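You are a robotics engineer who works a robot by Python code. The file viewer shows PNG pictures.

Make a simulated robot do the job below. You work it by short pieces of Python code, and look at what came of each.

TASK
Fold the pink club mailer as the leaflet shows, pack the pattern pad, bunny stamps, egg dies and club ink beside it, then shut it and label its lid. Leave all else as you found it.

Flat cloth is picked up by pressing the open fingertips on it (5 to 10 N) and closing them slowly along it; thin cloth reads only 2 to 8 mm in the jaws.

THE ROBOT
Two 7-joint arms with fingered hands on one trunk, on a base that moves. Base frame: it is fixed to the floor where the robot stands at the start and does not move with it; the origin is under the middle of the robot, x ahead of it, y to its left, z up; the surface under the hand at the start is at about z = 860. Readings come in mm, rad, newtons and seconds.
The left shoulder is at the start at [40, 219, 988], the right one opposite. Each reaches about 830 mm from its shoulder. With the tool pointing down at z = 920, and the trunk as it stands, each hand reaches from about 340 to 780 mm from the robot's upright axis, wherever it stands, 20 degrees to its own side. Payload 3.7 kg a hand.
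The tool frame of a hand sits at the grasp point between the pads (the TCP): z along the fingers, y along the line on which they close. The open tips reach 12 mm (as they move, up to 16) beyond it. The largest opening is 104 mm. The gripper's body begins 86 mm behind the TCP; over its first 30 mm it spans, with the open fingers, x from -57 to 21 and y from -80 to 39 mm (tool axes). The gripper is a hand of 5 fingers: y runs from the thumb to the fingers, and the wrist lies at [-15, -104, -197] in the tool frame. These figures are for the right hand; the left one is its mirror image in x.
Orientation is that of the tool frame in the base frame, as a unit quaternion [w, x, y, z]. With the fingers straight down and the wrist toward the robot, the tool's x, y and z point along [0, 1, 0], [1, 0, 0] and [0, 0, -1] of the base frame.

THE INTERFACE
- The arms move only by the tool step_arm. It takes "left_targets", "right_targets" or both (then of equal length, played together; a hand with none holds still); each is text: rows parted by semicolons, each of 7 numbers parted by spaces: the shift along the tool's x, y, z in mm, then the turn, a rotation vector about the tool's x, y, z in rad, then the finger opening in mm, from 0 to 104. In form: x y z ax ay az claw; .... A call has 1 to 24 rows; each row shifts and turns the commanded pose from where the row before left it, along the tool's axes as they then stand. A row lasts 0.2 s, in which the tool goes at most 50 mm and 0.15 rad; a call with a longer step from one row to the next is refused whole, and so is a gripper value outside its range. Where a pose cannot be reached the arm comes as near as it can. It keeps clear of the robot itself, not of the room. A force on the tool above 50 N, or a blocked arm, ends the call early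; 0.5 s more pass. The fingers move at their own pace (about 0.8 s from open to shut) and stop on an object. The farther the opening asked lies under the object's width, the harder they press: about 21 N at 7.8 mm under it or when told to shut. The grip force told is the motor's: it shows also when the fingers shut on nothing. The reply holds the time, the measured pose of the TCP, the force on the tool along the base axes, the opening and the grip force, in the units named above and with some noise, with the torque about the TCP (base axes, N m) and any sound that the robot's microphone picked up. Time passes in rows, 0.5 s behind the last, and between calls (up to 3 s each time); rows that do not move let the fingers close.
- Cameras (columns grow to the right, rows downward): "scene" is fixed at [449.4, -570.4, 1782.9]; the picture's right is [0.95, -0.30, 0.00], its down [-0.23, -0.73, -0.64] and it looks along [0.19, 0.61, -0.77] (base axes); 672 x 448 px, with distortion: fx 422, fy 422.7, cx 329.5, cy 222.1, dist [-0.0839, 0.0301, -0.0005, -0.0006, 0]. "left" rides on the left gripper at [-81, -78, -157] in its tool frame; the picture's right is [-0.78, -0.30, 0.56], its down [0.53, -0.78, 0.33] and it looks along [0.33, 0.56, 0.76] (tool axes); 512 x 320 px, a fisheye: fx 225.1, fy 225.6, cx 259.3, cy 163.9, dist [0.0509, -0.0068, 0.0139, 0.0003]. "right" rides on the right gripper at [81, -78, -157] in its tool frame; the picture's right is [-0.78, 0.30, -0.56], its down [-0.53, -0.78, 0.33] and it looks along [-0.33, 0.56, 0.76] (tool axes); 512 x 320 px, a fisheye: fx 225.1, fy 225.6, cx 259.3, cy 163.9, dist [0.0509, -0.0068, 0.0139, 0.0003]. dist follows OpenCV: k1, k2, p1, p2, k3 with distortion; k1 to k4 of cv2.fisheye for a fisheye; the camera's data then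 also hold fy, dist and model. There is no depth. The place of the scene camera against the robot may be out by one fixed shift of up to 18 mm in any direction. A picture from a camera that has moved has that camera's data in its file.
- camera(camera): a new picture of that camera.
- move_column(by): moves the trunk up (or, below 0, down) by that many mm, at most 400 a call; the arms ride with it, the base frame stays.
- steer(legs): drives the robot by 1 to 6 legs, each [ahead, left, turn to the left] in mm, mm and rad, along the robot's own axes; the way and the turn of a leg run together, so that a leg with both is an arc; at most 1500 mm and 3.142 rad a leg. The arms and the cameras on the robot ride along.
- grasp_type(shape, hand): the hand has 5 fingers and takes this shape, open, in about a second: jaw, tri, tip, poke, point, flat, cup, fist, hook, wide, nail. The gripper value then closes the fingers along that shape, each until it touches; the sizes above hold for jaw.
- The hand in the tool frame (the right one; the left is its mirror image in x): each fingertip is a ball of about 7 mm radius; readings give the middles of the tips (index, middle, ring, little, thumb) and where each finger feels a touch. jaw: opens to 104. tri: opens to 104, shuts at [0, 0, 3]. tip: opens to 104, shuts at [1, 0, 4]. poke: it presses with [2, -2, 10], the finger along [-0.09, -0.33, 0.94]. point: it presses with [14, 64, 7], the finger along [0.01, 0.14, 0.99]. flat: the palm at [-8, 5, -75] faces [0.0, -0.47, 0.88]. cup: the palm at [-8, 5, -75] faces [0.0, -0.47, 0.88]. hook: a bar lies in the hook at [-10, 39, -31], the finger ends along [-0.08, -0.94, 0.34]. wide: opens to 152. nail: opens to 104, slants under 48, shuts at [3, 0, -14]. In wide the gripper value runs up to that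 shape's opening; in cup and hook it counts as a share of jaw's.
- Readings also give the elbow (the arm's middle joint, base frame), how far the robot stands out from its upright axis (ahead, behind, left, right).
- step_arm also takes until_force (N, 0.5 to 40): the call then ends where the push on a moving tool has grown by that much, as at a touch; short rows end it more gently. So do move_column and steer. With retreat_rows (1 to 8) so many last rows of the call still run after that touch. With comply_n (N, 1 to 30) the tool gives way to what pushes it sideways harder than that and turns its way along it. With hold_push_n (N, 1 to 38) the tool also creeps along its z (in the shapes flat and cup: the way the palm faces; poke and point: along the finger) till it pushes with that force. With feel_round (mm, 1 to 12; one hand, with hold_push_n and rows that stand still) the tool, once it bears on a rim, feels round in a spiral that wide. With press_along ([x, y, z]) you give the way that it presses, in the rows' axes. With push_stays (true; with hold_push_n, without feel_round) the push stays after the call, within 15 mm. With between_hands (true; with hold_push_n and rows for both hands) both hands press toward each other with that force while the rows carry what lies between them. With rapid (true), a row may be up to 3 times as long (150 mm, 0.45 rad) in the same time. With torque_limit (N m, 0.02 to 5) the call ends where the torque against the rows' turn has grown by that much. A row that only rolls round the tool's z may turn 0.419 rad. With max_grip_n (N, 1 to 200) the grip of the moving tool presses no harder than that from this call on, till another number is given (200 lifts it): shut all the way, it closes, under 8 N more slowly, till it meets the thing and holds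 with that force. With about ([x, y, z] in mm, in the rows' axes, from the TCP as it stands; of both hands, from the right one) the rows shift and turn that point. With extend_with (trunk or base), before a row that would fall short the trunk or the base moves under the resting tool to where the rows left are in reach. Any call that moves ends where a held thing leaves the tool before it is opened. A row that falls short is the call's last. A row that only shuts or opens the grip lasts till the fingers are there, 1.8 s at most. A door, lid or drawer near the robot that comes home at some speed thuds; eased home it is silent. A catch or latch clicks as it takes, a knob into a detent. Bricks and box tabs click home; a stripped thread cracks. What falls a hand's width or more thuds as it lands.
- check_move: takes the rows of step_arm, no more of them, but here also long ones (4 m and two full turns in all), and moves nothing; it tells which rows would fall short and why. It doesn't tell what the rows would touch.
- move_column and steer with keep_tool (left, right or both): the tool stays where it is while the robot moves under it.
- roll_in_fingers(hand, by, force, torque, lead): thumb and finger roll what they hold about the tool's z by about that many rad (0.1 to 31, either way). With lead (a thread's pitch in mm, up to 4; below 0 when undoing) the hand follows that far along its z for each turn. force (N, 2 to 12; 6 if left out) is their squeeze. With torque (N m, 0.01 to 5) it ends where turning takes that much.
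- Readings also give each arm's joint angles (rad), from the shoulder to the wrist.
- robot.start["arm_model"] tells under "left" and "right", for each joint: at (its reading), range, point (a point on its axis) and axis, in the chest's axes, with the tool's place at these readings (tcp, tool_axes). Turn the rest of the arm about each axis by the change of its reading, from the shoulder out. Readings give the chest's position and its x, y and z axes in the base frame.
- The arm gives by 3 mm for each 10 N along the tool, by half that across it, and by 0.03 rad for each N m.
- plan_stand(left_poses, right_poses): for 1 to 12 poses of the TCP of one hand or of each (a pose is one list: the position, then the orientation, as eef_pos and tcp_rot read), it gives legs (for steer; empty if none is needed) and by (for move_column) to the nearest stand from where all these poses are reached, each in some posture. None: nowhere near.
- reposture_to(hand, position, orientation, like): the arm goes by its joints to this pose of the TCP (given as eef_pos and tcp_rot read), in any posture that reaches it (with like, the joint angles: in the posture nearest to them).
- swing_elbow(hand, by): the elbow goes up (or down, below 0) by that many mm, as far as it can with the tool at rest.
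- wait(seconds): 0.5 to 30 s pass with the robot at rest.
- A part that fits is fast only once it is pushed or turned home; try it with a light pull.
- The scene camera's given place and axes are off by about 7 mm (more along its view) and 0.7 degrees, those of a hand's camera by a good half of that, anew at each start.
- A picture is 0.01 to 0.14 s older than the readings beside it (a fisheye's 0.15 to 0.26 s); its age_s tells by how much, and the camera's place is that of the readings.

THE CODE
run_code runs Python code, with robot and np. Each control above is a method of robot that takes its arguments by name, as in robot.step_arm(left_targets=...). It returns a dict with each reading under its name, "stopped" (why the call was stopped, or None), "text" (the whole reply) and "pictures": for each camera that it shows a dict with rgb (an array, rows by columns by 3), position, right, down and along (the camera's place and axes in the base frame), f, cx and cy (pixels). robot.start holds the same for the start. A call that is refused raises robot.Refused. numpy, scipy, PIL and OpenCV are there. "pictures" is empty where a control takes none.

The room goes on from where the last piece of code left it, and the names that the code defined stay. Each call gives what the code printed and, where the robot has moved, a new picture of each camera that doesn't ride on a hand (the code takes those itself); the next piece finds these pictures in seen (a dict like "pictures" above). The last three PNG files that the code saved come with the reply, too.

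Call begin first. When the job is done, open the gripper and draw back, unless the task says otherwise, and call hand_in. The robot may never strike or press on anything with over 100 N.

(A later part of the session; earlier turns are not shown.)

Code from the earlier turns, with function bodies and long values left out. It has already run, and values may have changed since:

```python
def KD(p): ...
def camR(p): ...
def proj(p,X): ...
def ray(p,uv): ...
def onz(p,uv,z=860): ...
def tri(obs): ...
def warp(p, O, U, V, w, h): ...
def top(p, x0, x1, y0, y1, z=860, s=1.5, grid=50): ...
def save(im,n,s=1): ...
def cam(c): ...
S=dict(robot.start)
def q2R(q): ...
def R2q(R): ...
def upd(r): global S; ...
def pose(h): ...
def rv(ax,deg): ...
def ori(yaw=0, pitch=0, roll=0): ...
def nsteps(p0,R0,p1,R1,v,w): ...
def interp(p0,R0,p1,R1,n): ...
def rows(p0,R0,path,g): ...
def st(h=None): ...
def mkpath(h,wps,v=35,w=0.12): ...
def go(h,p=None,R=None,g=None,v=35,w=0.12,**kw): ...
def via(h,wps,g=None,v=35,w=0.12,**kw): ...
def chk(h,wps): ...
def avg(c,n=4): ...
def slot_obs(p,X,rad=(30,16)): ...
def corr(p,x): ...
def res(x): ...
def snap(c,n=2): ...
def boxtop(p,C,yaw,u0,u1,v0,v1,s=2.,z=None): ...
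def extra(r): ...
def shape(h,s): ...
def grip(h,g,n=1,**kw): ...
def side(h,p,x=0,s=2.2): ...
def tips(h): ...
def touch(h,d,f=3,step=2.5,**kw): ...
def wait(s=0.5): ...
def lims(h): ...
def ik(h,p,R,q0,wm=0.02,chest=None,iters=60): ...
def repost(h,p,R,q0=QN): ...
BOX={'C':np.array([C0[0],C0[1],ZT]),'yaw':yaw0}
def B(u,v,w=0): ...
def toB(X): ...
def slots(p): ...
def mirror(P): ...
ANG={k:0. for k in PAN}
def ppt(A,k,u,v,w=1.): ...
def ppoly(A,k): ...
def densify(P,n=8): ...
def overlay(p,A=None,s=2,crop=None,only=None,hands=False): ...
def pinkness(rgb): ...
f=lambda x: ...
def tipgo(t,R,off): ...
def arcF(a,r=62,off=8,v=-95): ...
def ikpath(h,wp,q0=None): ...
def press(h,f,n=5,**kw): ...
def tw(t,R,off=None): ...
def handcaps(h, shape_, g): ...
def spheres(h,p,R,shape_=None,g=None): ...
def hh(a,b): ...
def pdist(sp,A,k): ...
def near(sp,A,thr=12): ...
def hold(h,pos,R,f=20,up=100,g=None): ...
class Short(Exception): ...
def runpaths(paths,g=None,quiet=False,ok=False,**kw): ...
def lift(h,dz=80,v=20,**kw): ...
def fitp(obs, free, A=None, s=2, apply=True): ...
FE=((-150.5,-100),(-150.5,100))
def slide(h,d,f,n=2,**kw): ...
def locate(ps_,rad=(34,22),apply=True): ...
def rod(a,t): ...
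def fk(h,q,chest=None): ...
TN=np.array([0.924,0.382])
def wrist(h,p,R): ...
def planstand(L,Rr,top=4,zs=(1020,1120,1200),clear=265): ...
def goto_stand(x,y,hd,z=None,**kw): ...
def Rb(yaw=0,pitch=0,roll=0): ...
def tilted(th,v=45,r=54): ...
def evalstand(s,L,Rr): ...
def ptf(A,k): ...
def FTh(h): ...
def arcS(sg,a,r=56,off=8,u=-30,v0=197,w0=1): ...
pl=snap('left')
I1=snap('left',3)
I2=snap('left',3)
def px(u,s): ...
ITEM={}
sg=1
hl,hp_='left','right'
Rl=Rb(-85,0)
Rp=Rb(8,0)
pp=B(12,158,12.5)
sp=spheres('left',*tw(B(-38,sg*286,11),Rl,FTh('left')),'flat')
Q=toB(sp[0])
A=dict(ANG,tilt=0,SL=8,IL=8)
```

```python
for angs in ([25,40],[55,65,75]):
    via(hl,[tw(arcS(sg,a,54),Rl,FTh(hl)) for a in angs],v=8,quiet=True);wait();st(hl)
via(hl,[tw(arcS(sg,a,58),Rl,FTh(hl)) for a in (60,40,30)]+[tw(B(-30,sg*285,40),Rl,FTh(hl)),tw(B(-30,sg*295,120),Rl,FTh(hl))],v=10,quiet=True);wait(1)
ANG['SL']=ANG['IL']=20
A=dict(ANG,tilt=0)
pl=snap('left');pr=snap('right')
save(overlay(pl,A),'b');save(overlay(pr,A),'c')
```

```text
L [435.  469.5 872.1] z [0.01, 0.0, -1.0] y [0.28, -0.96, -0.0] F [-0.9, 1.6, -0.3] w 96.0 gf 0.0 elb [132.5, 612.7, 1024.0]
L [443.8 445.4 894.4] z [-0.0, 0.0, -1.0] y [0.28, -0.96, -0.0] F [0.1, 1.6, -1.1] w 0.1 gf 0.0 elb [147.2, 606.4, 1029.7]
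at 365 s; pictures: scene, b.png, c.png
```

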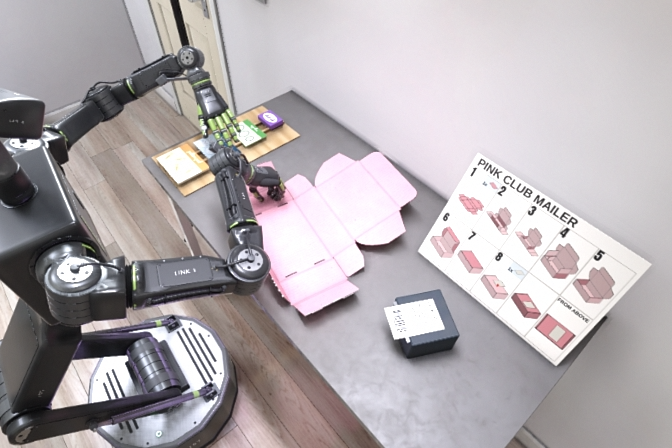

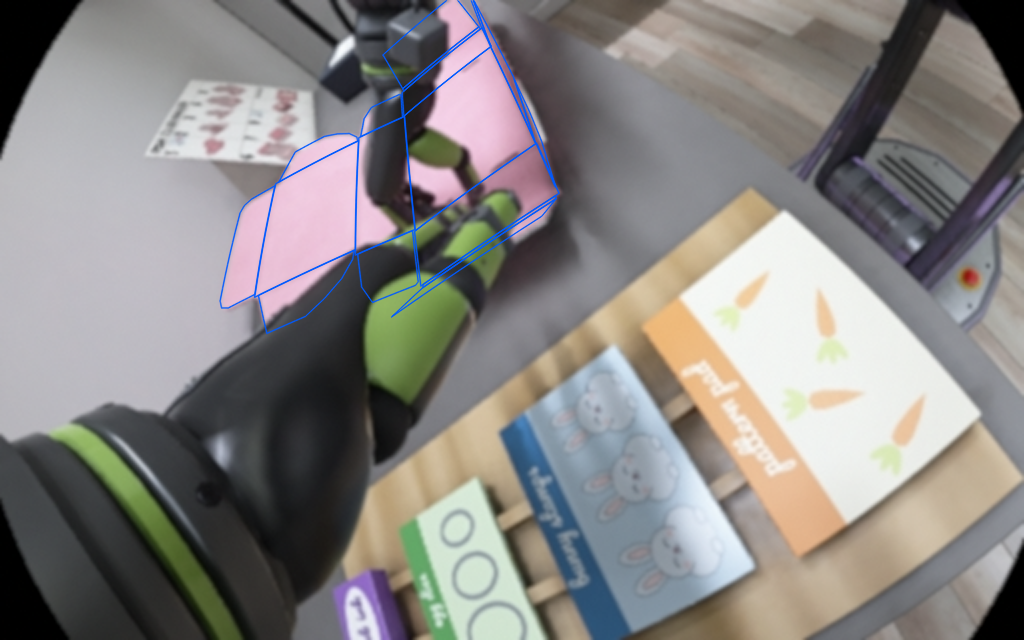

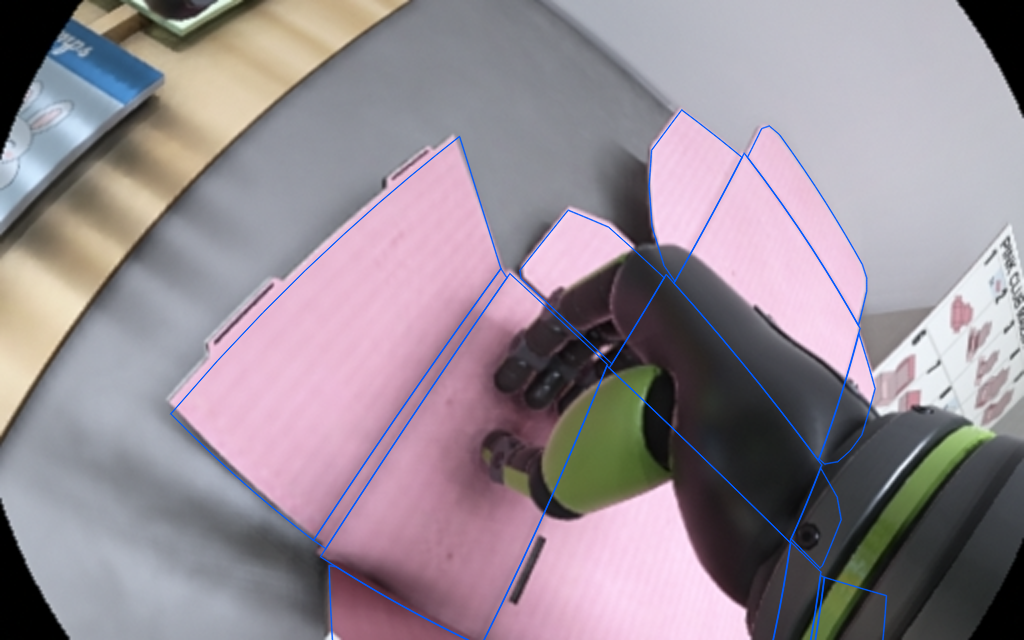

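```python
shape('left','jaw');grip('left',80,2);wait();THL=np.array(S['left_fingertips'][4]);print(THL)
Rh=Rb(65,0);ph=B(28,-25,12.5);spr=spheres('right',ph,Rh,'jaw',20)
Rf=Rb(-10,25)
for a in (72,90,111,135):
    A=dict(ANG,tilt=0,F=a);sp=spheres('left',*tw(arcF(a,56,8,70),Rf,THL),'jaw',80)
    print(a,hh(sp,spr),'L:',near(sp,A),' R:',near(spr,A))
Lw=[tw(B(-135,70,55),Rf,THL),tw(arcF(135,56,8,70),Rf,THL)]
for s in [(26,124,19,1120),(0,80,19,1120),(-10,40,22,1120),(20,0,25,1120)]: evalstand(s,Lw,[(ph,Rh)])
```

```text
[ -0.2 -47.8   3.2]
72 46.7 L: F -1@[0, -47, 2] | low 45  R: base -0@[6, 17, 4] | low 2
90 35.1 L: F -1@[0, -47, 2] | low 51  R: base -0@[6, 17, 4] | low 2
111 24.8 L: F -0@[0, -47, 2] | low 50  R: base -0@[6, 17, 4] | low 2
135 19.3 L: F 0@[0, -47, 2] | low 40  R: base -0@[6, 17, 4] | low 2
(26, 124, 19, 1120) clear 327 l0.26(q4 2.2) l0.56(q4 1.9) r0.84(q4 1.6)
(0, 80, 19, 1120) clear 367 l0.37(q4 2.1) l0.66(q4 1.8) r0.83(q4 1.4)
(-10, 40, 22, 1120) clear 392 l0.41(q4 2.1) l0.68(q4 1.7) r0.84(q4 1.4)
(20, 0, 25, 1120) clear 380 l0.31(q4 2.2) l0.68(q4 1.8) r0.87(q4 1.5)
at 367 s; pictures: scene
```

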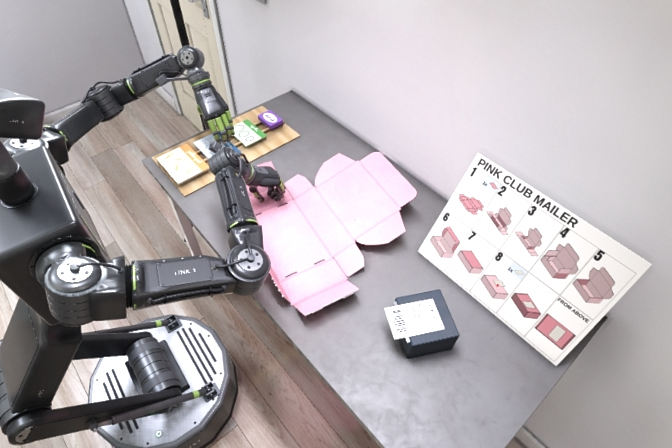

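```python
lift('right',40,v=6);lift('right',110)
ph=B(28,-35,12.5)
go('right',ph+[0,0,150],Rh,quiet=True);go('right',ph+[0,0,35],Rh,quiet=True);go('right',ph+[0,0,6],Rh,v=6,quiet=True)
press('right',20,n=7,push_stays=True);ANG['tilt']=0
pr=snap('right');locate([pr])
via('left',[tw(B(-135,80,150),Rf,THL),tw(B(-130,80,52),Rf,THL)],quiet=True)
def foldF(a,t,r=55):
    via('left',[tw(arcF(x,r,8,80),Rf,THL) for x in np.linspace(75,a,5)],v=8,quiet=True);wait(1);f1=S['left_contact_force'];wait(t);print(f1,S['left_contact_force'],toB(tips('left'))[4])
    p1=snap('right')
    via('left',[tw(arcF(x,r,8,80),Rf,THL) for x in np.linspace(a,60,5)[1:]],v=10,quiet=True);wait(2)
    return p1,snap('right')
p1,p2=foldF(112,15)
save(overlay(p1,dict(ANG,F=112)),'a');save(overlay(p2,dict(ANG,F=76)),'b')
```

```text
>> stopped in row 5 (right hand): the held thing left the tool; the commanded pose is now the measured one
R [591.9 108.7 875.9] z [0.01, -0.01, -1.0] y [0.24, 0.97, -0.0] F [-1.9, -3.2, 20.2] w 20.9 gf 0.0 elb [392.1, -207.7, 1006.9]
too few slots 0
[-3.5, -0.6, -0.2] [-2.4, 0.2, 2.3] [-64.7  81.9  54.5]
at 407 s; pictures: scene, a.png, b.png
```

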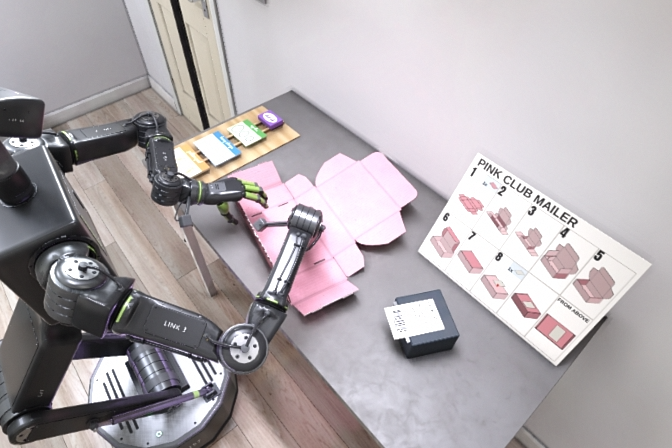

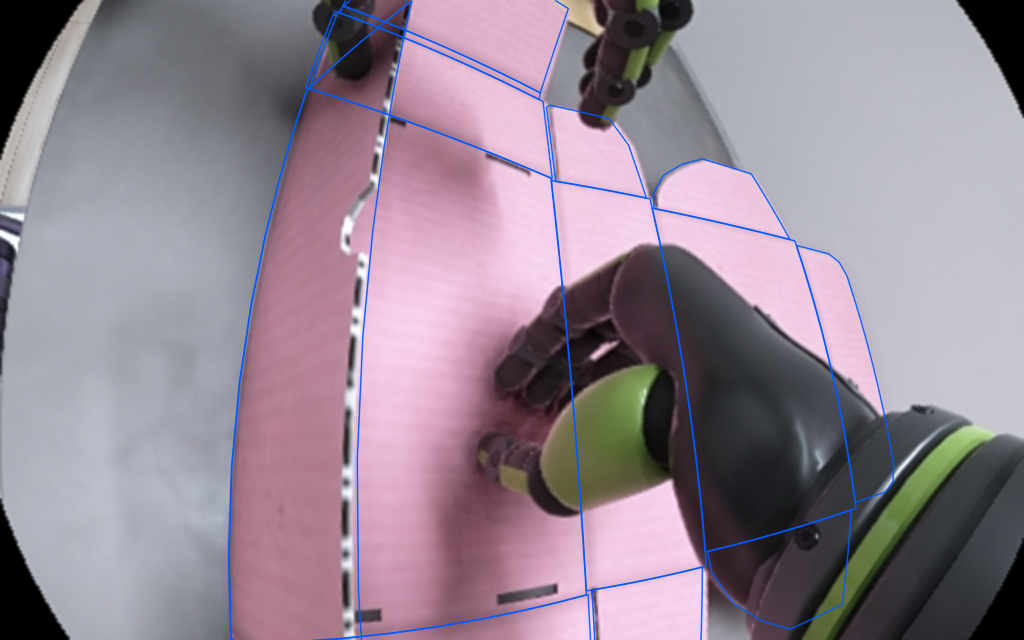

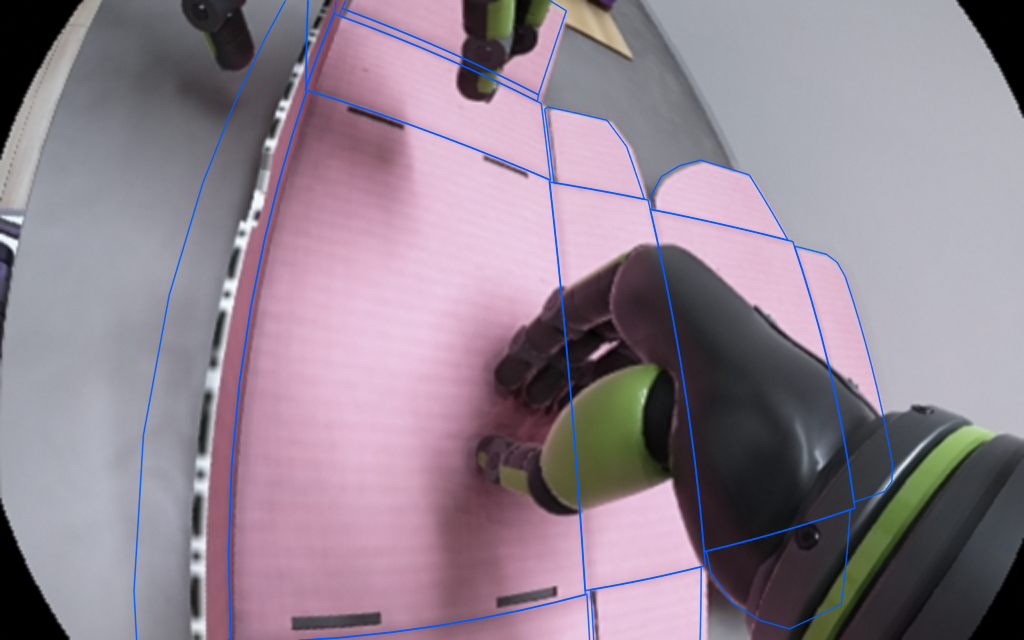

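```python
fitp([(p1,'F',FE,(348,450)),(p1,'F',FE,(357,300))],['F'])
fitp([(p2,'F',FE,(202,480)),(p2,'F',FE,(227,300))],['F'])
wait(20);p3=snap('right');save(overlay(p3),'a')
```

```text
{'F': 110.1} res [0.0, -0.0]
{'F': 86.2} res [-0.3, 0.3]
at 427 s; pictures: scene, a.png
```

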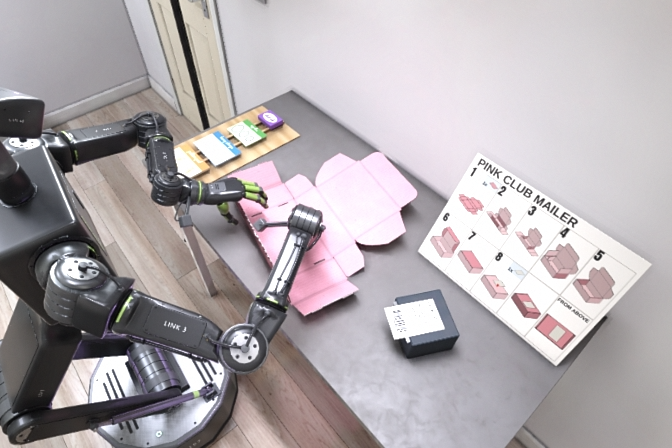

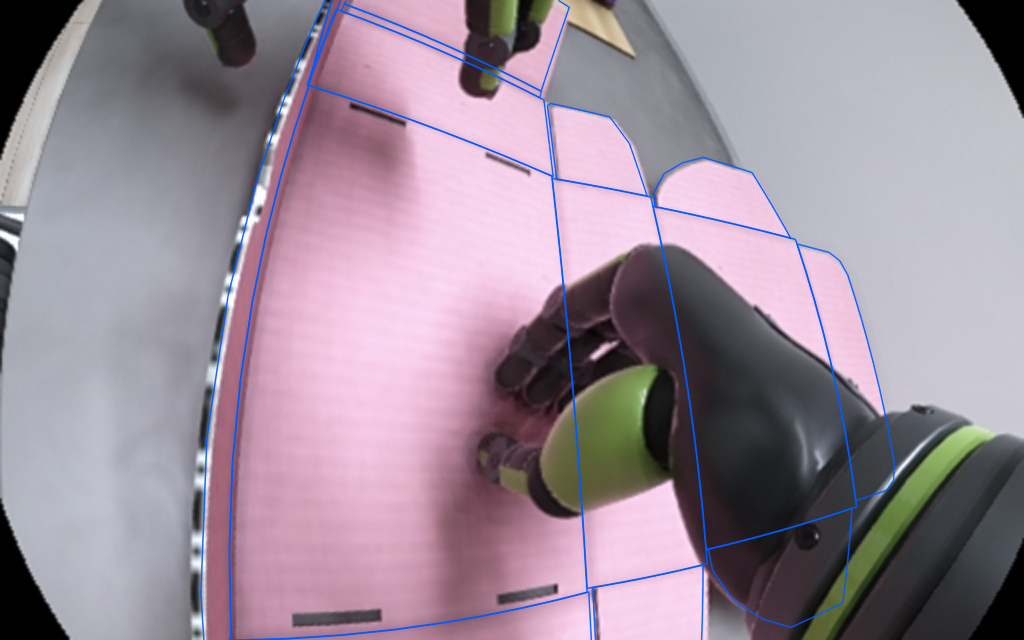

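```python
ANG['F']=86
MIDL=np.array([11,59.5,4.])
def arcB(a,r,v,off=8):
    a=np.radians(a); return B(77+r*np.cos(a)+off*np.sin(a),v,1+r*np.sin(a)-off*np.cos(a))
def strad(a,r=135,v=112,off=8,yaw=0,da=0): 
    R=Rb(yaw,a-90+da,-90); return tw(arcB(a,r,v,off),R,MIDL)
Rh=Rb(80,20);ph=B(-38,-30,14);spr=spheres('right',ph,Rh,'jaw',14)
for a in (18,40,70,90,110):
    A=dict(ANG,B=a,lid=5 if a>30 else 0);sp=spheres('left',*strad(a),'jaw',104)
    print(a,hh(sp,spr),'L:',near(sp,A,15),' R:',near(spr,A,20))
Lw=[strad(a) for a in (18,50,80,110)]
ikpath('left',Lw)
for s in [(26,124,19,1120),(100,100,10,1120),(120,100,0,1120),(120,100,10,1020)]: evalstand(s,Lw,[(ph,Rh)])
```

```text
18 204.8 L: lid 0@[-6, 59, 3]; WL -8@[-6, 53, -56] | low 11  R: base -3@[0, -15, 3]; F 11@[7, -31, -81] | low -1
40 180.1 L: lid 5@[11, 59, 3]; WL -3@[11, 51, -61] | low 48  R: base -3@[0, -15, 3]; F 11@[7, -31, -81] | low -1
70 144.7 L: lid 5@[11, 59, 3]; WL -3@[11, 51, -61] | low 85  R: base -3@[0, -15, 3]; F 11@[7, -31, -81] | low -1
90 123.0 L: lid 5@[11, 59, 3]; WL -3@[11, 51, -61] | low 84  R: base -3@[0, -15, 3]; F 11@[7, -31, -81] | low -1
110 108.2 L: lid 5@[11, 59, 3]; WL -3@[11, 51, -61]; IL -1@[15, -66, -143] | low 23  R: base -3@[0, -15, 3]; F 11@[7, -31, -81]; lid 15@[-42, 30, -78]; WR 11@[-15, -104, -197] | low -1
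[728.6 290.7 956.6] [1.43, -0.14, -0.63, 0.03, 1.55, -1.29, 1.25] err 62.1 0.031 m 0.0 [ 293.   416.3 1059.8]
[ 661.4  277.  1007.4] [2.97, -0.4, -0.57, 0.03, 1.53, -1.71, -3.0] err 707.5 1.127 m 0.0 [  66.   226.2 1410.3]
[ 583.3  261.1 1015.2] [2.97, -0.4, -0.39, 0.03, 1.68, -1.73, -3.0] err 701.7 1.58 m 0.0 [  63.6  228.6 1411.8]
[511.7 246.6 982.1] [2.97, -0.4, -0.38, 0.03, 1.66, -1.96, -3.0] err 660.6 2.123 m 0.0 [  63.2  229.1 1412.1]
(26, 124, 19, 1120) clear 327 l-1.00(q4 0.0) l-1.00(q4 0.0) l-1.00(q4 0.0) l-1.00(q4 0.0) r0.75(q4 1.8)
(100, 100, 10, 1120) clear 267 l0.70(q4 0.9) l0.92(q4 1.6) l0.55(q4 2.0) l0.47(q4 2.0) r0.58(q4 1.9)
(120, 100, 0, 1120) clear 249 l0.76(q4 1.3) l0.68(q4 1.8) l0.34(q4 2.2) l0.30(q4 2.2) r0.66(q4 1.9)
(120, 100, 10, 1020) clear 249 l0.65(q4 1.1) l0.82(q4 1.7) l0.41(q4 2.1) l0.24(q4 2.3) r0.45(q4 2.1)
at 427 s; pictures: none, as the robot has not moved
```

```python
MIDL=np.array([11,37.5,4.]);G=60
def strad(a,r=125,v=112,lidang=0,clear=0):
    b=a if a<40 else 40+(a-40)*0.55
    R=Rb(0,b-90,-90);A=dict(ANG,B=a,lid=lidang)
    off=30.
    for _ in range(8):
        p=tipgo(arcB(a,r,v,off),R,MIDL);sp=spheres('left',p,R,'jaw',G)
        m=sp[2][:,1]>20;spf=(sp[0][m],sp[1][m],sp[2][m])
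        d=min(pdist(spf,A,k)[0] for k in('lid','WL','B','BL'));off-=d*0.9
    return tipgo(arcB(a,r,v,off+clear),R,MIDL),R
Rh=Rb(80,20);ph=B(-38,-30,16.5);spr=spheres('right',ph,Rh,'jaw',14)
for a,r in ((18,165),(30,150),(45,135),(70,130),(90,130),(110,130)):
    A=dict(ANG,B=a);w_=strad(a,r);sp=spheres('left',*w_,'jaw',G)
    print(a,toB(w_[0]),hh(sp,spr),'L:',near(sp,A,18))
Lw=[strad(18,165),strad(50,135),strad(80,130),strad(110,130)]
for s in [(100,100,10,1120),(110,110,5,1120),(120,100,10,1080)]: evalstand(s,Lw,[(ph,Rh)])
```

```text
18 [235.4 116.   83.1] 226.0 L: lid 1@[11, 37, 3]; WL 0@[43, 37, -15] | low 9
30 [201.9 116.  106.7] 206.1 L: lid 1@[11, 37, 3]; WL 0@[43, 37, -15] | low 29
45 [161.9 116.  124.6] 178.5 L: lid 2@[11, 37, 3]; WL 0@[43, 37, -15] | low 47
70 [111.2 116.  147.6] 154.7 L: lid 5@[28, 37, -1]; WL 0@[43, 37, -15] | low 73
90 [ 67.2 116.  155.5] 140.0 L: lid 7@[28, 37, -1]; WL 0@[43, 37, -15] | low 86
110 [ 21.5 116.  150. ] 123.8 L: lid 9@[28, 37, -1]; WL 0@[43, 37, -15] | low 87
(100, 100, 10, 1120) clear 267 l0.39(q4 0.4) l0.98(q4 1.5) l0.70(q4 1.8) l0.43(q4 2.1) r0.58(q4 1.9)
(110, 110, 5, 1120) clear 254 l0.70(q4 0.8) l0.91(q4 1.6) l0.57(q4 1.9) l0.32(q4 2.2) r0.62(q4 1.9)
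(120, 100, 10, 1080) clear 249 l0.65(q4 0.8) l0.94(q4 1.6) l0.59(q4 1.9) l0.32(q4 2.2) r0.47(q4 2.0)
at 427 s; pictures: none, as the robot has not moved
```

```python
lift('left',130);lift('right',40,v=6);lift('right',130)
go('left',B(-60,200,200),Rb(0,10),g=60,quiet=True);go('right',B(-80,-100,200),Rb(50,15),g=14,quiet=True)
goto_stand(110,105,7)
go('right',ph+[0,0,170],Rh,quiet=True);go('right',ph+[0,0,50],Rh,quiet=True);go('right',ph+[0,0,5],Rh,v=6,quiet=True)
press('right',20,n=7,push_stays=True)
p0,R0=strad(18,178,clear=7);side_=rv('z',BOX['yaw'])@[0,95,0]
wp=[(B(120,230,220),Rb(0,-20,-50)),(p0+side_+[0,0,100],R0),(p0+side_,R0)]
chk('left',wp);ikpath('left',wp)
```

```text
stand [107.5, 107.4, 0.123] [110.8, 105.8, 1120.1]
R [525.9 103.2 878.8] z [-0.01, 0.34, -0.94] y [-0.03, 0.94, 0.34] F [-0.7, -4.5, 21.7] w 15.0 gf 0.0 elb [375.4, -286.0, 943.6]
every row is in reach
left fingertips at the last pose, as now bent (base frame): [[776.0, 393.0, 909.0], [760.0, 390.0, 904.0], [744.0, 390.0, 899.0], [728.0, 400.0, 891.0], [747.0, 389.0, 979.0]]
[ 627.5  386.5 1081.5] [1.38, 0.95, -0.92, 1.48, 1.75, -1.31, 1.01] err 0.0 0.0 m 0.7 [ 283.7  598.2 1094.9]
[ 758.6  393.7 1041.9] [1.46, 0.4, -0.58, 0.34, 1.59, -1.58, 1.39] err 0.0 0.0 m 0.31 [ 401.2  474.6 1102.8]
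[758.6 393.7 941.9] [1.37, 0.32, -0.35, 0.13, 1.38, -1.5, 1.14] err 1.4 0.003 m 0.1 [ 407.2  456.8 1076.8]
at 447 s; pictures: scene
```

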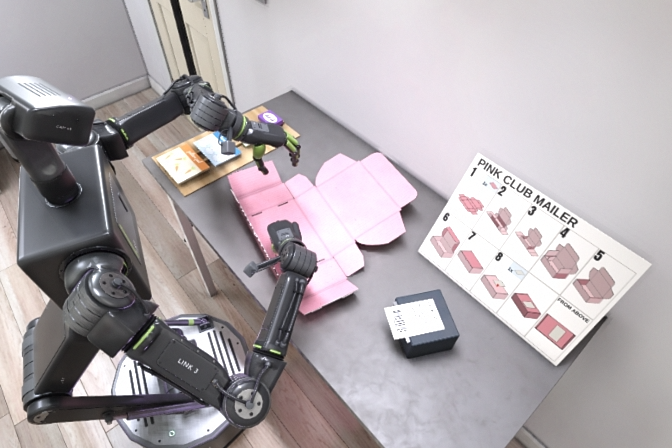

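```python
side_=rv('z',BOX['yaw'])@[0,82,0]
sp=spheres('left',p0+side_,R0,'jaw',60);print('wall clearance',1000-(sp[0][:,:2]@TN+sp[1]).max())
via('left',[(B(120,230,220),Rb(0,-20,-50)),(p0+side_+[0,0,100],R0)],quiet=True)
go('left',p0+side_,R0,v=15);print(toB(tips('left')))
save(overlay(snap('left')),'a');save(overlay(snap('right')),'b')
```

```text
wall clearance 44.9260487036629
L [761.  381.  940.1] z [0.2, -0.98, 0.01] y [0.3, 0.06, -0.95] F [-0.4, -0.1, -0.2] w 59.2 gf 0.1 elb [402.3, 467.3, 1057.3]
[[266.9 193.8  44.8]
 [250.9 194.   39.8]
 [235.3 197.5  35.3]
 [221.3 209.5  27.2]
 [237.9 195.3 115. ]]
at 454 s; pictures: scene, a.png, b.png
```

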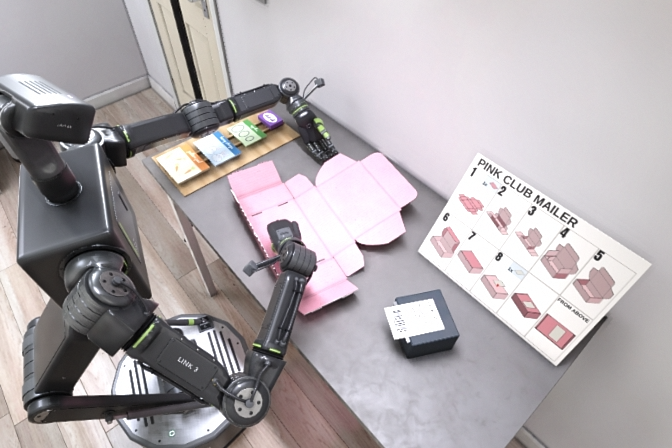

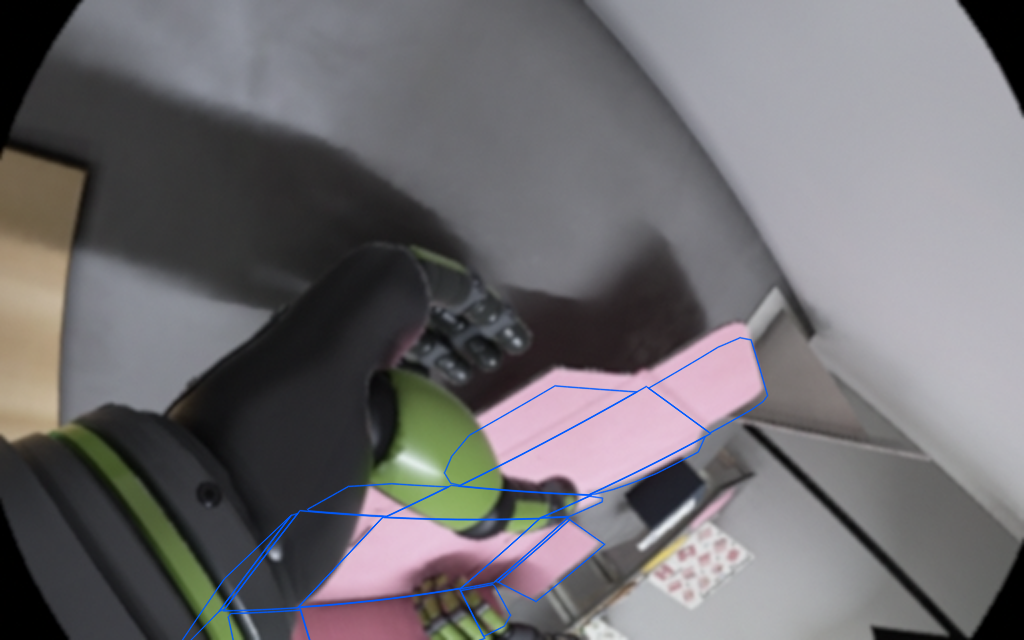

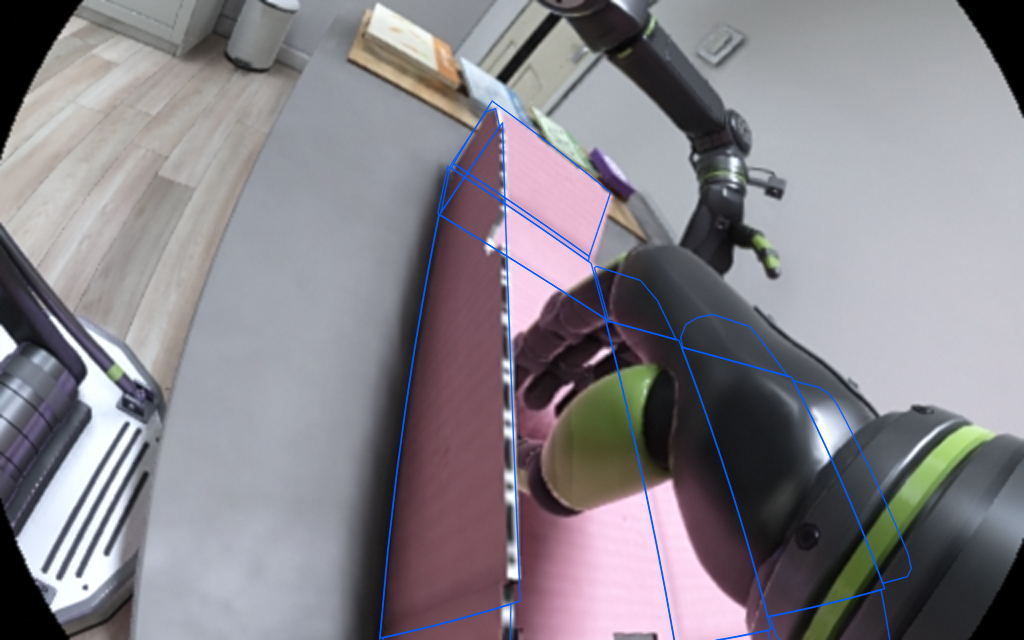

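```python
pl=snap('left')
fitp([(pl,'WL',(271,173),(554,367)),(pl,'tuck',(361,99),(742,323))],['B'])
for r in (178,190):
    p1,R1=strad(ANG['B'],r,clear=4);print(toB(p1),near(spheres('left',p1,R1,'jaw',60),ANG))
```

```text
{'B': 16.4} res [-2.0, 3.8, -5.2, 1.0]
[251.3 116.   78.3] lid 4@[-6, 37, 3]; WL 4@[-6, 37, 3] | low 5
[262.8 116.   81.7] lid 4@[-6, 37, 3]; WL 4@[43, 37, -15] | low 9
at 454 s; pictures: none, as the robot has not moved
```

```python
p1,R1=strad(16,184,clear=4)
go('left',p1+side_,R1,v=10,quiet=True)
go('left',p1,R1,v=6,until_force=4)
for seq in ([(22,175),(30,160),(45,140)],[(58,132),(70,130)]):
    via('left',[strad(a,r) for a,r in seq],v=12,w=0.06,quiet=True);wait();st()
A=dict(ANG,B=66,lid=4,WL=4)
save(overlay(snap('left'),A),'a');save(overlay(snap('scene'),A,s=4,crop=(200,110,450,330)),'b')
```

```text
>> left hand out of reach, approached as far as the arm can: row 1 (row 1: the arm is stretched; short by 6.0 mm and 0.017 rad)
L [763.4 382.7 939.4] z [0.2, -0.98, 0.0] y [0.29, 0.06, -0.95] F [0.7, 0.3, -0.4] w 59.2 gf 0.0 elb [406.1, 454.9, 1071.8]
R [524.3 103.5 880.6] z [-0.01, 0.35, -0.94] y [-0.03, 0.94, 0.35] F [0.9, -1.1, 19.7] w 14.0 gf 0.0 elb [372.9, -284.1, 942.2]
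Traceback (most recent call last):
  File "code61", line 3, in <module>
    go('left',p1+side_,R1,v=10,quiet=True)
    ~~^^^^^^^^^^^^^^^^^^^^^^^^^^^^^^^^^^^^
  File "code3", line 64, in go
    return runpaths({h:mkpath(h,[(p,R)],v,w)},None if g is None else {h:g},**kw)
  File "code27", line 13, in runpaths
    if 'out of reach' in r['text'] and not ok: st(); raise Short('fell short')
                                                     ^^^^^^^^^^^^^^^^^^^^^^^^^
Short: fell short
at 454 s; pictures: scene
```

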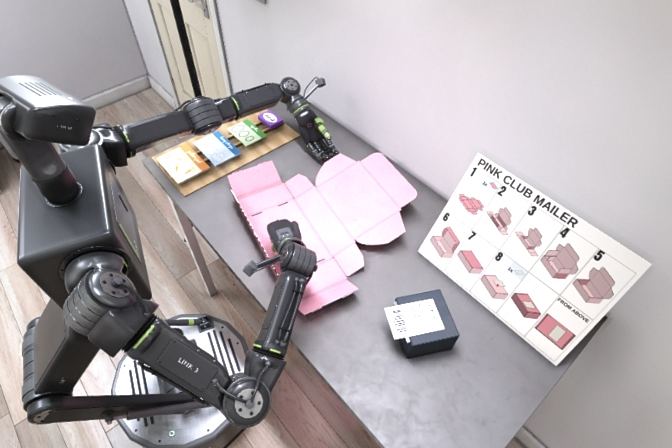

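```python
p1,R1=strad(16.4,174,clear=3);print(toB(p1),toB(pose('left')[0]))
go('left',p1,R1,v=6,until_force=4)
for seq in ([(22,168),(30,158),(45,140)],[(58,132),(70,130)]):
    via('left',[strad(a,r) for a,r in seq],v=12,w=0.06,quiet=True);wait();st()
A=dict(ANG,B=66,lid=4,WL=4)
save(overlay(snap('left'),A),'a');save(overlay(snap('scene'),A,s=4,crop=(200,110,450,330)),'b')
```

```text
[247.1 116.   78.3] [252.4 199.2  77.9]
L [773.3 300.4 940.2] z [0.19, -0.98, 0.0] y [0.28, 0.05, -0.96] F [0.0, 1.0, -0.7] w 59.2 gf 0.1 elb [400.9, 449.3, 1028.0]
L [694.5 282.9 989.9] z [0.2, -0.98, -0.0] y [0.67, 0.14, -0.73] F [1.6, 0.5, -1.0] w 60.6 gf 0.1 elb [305.6, 543.6, 968.8]
R [524.1 105.  879.7] z [-0.01, 0.35, -0.94] y [-0.03, 0.94, 0.35] F [-1.7, -1.7, 20.7] w 15.0 gf 0.1 elb [372.3, -280.5, 948.4]
L [ 643.3  273.4 1010.4] z [0.2, -0.98, 0.0] y [0.82, 0.17, -0.55] F [1.8, 1.8, -0.3] w 60.3 gf 0.0 elb [257.8, 567.2, 957.4]
R [523.8 105.3 879.5] z [-0.01, 0.34, -0.94] y [-0.03, 0.94, 0.34] F [-1.5, -1.9, 20.4] w 15.8 gf 0.1 elb [372.3, -280.5, 948.4]
at 463 s; pictures: scene, a.png, b.png
```

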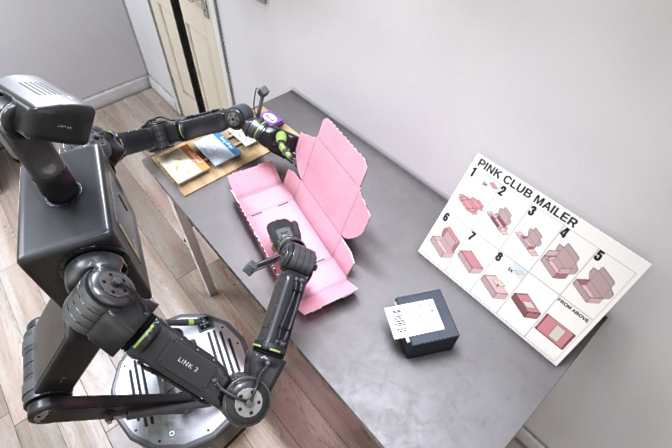

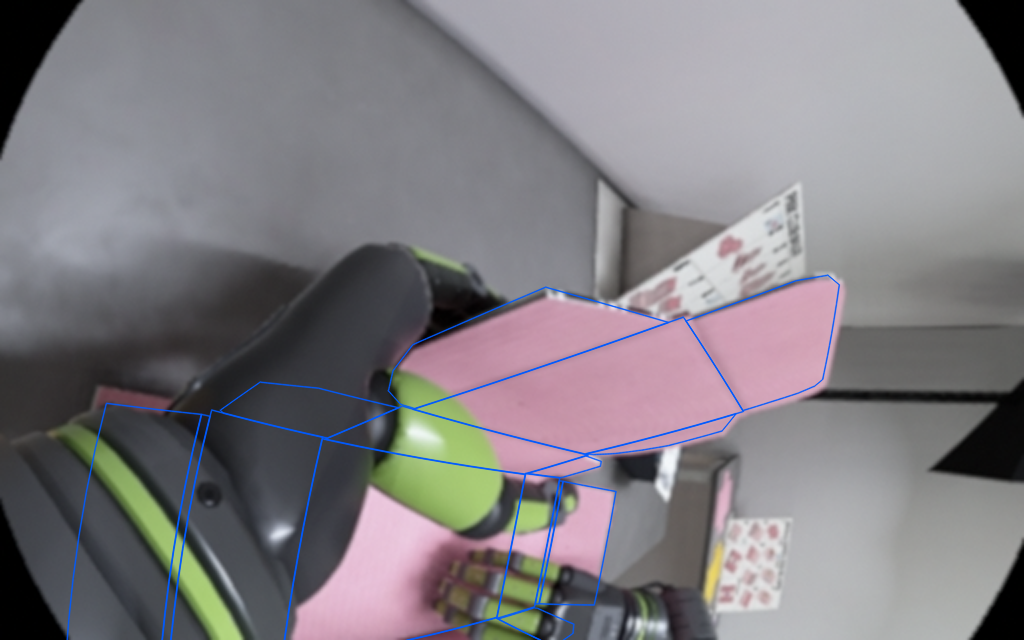

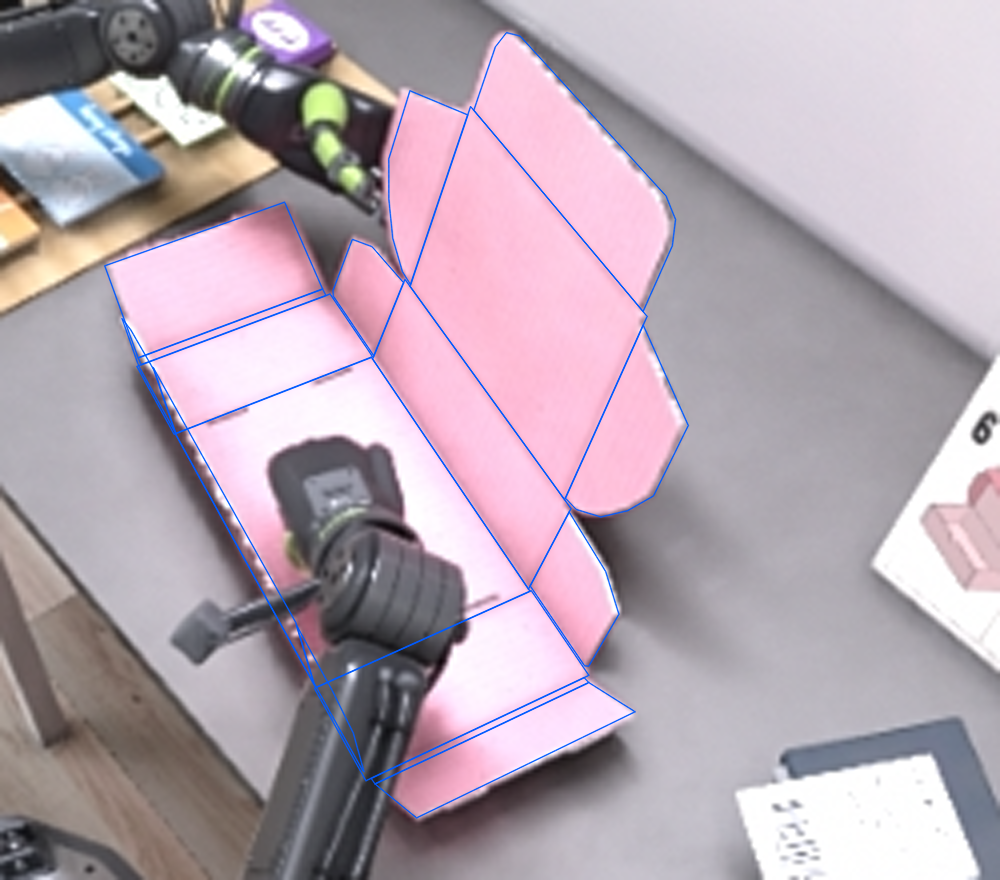

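```python
r=upd(robot.swing_elbow(hand='left',by=110));extra(r);st('left')
for seq in ([(80,128),(90,125)],[(100,120),(108,115)]):
    via('left',[strad(a,r) for a,r in seq],v=12,w=0.06,quiet=True);wait();st()
A=dict(ANG,B=104,lid=5,WL=4)
ps=snap('scene');pl=snap('left')
save(overlay(pl,A),'a');save(overlay(ps,A,s=4,crop=(200,110,450,330)),'b')
```

```text
L [ 643.8  273.1 1009.5] z [0.2, -0.98, 0.0] y [0.82, 0.17, -0.55] F [2.5, 1.1, -0.9] w 60.3 gf 0.1 elb [263.3, 607.2, 1066.0]
L [ 597.   264.8 1013.4] z [0.2, -0.98, -0.0] y [0.9, 0.18, -0.39] F [2.5, 0.9, 0.5] w 60.3 gf 0.1 elb [230.5, 623.2, 1077.0]
R [524.6 103.8 880.3] z [-0.01, 0.34, -0.94] y [-0.03, 0.94, 0.34] F [-1.0, -1.8, 19.8] w 15.8 gf 0.0 elb [370.5, -281.3, 948.6]
L [562.3 258.  997.7] z [0.2, -0.98, -0.0] y [0.96, 0.19, -0.21] F [1.7, -0.3, 2.3] w 60.3 gf 0.1 elb [199.4, 621.8, 1020.1]
R [525.2 105.4 879.2] z [-0.01, 0.34, -0.94] y [-0.03, 0.94, 0.34] F [-0.3, -1.7, 19.7] w 13.4 gf 0.0 elb [369.4, -282.6, 944.8]
at 469 s; pictures: scene, a.png, b.png
```

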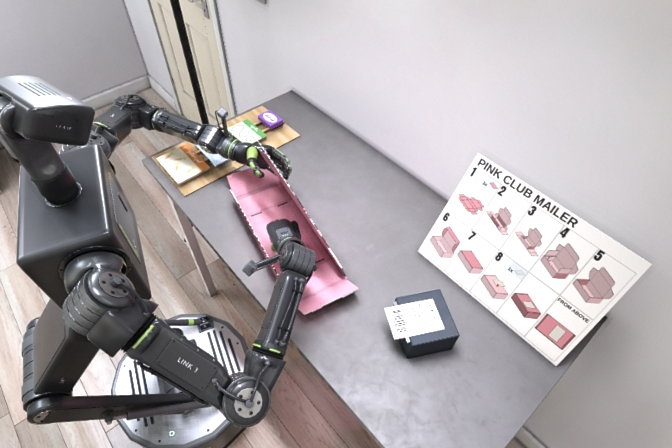

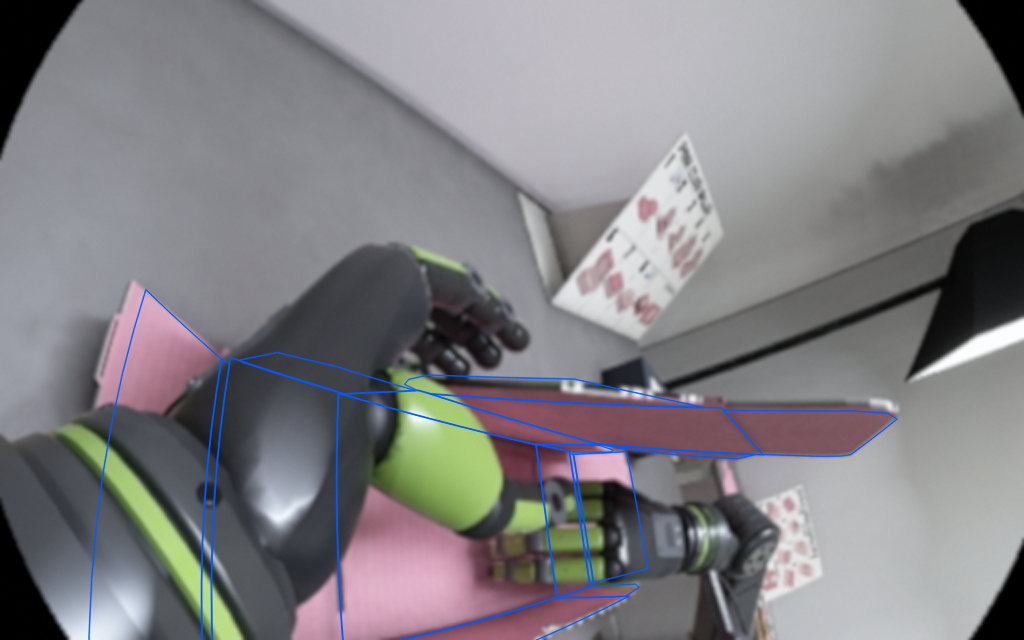

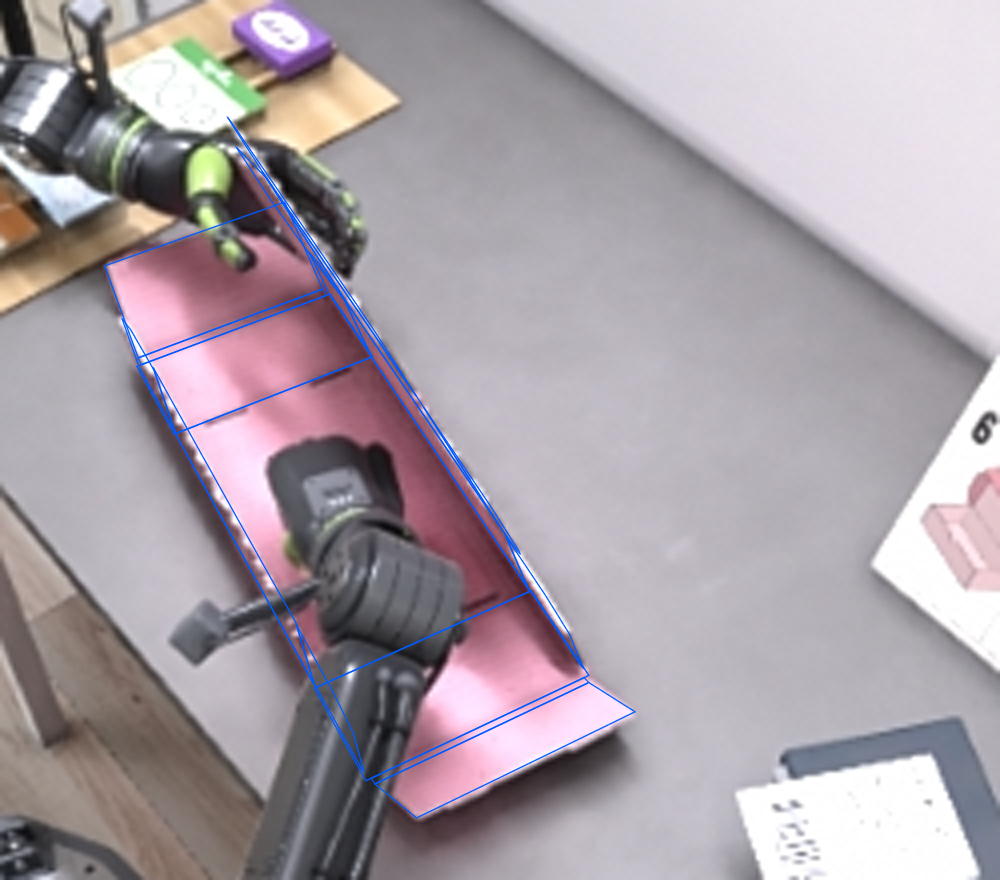

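```python
via('left',[strad(112,113)],v=8,w=0.06,quiet=True);wait(30);st()
via('left',[strad(a,r) for a,r in [(100,120),(88,125),(76,128)]],v=12,w=0.06,quiet=True);wait(2)
A=dict(ANG,B=86,lid=2,WL=2)
ps=snap('scene');pl=snap('left')
save(overlay(pl,A),'a');save(overlay(ps,A,s=4,crop=(200,110,450,330)),'b')
```

```text
L [554.6 254.1 994.1] z [0.2, -0.98, 0.0] y [0.96, 0.2, -0.18] F [1.3, 0.3, 0.5] w 60.3 gf 0.0 elb [190.3, 616.9, 1008.1]
R [524.9 105.3 880.3] z [-0.01, 0.34, -0.94] y [-0.03, 0.94, 0.34] F [-0.4, -0.5, 19.7] w 16.2 gf 0.1 elb [374.0, -281.9, 944.2]
at 503 s; pictures: scene, a.png, b.png
```

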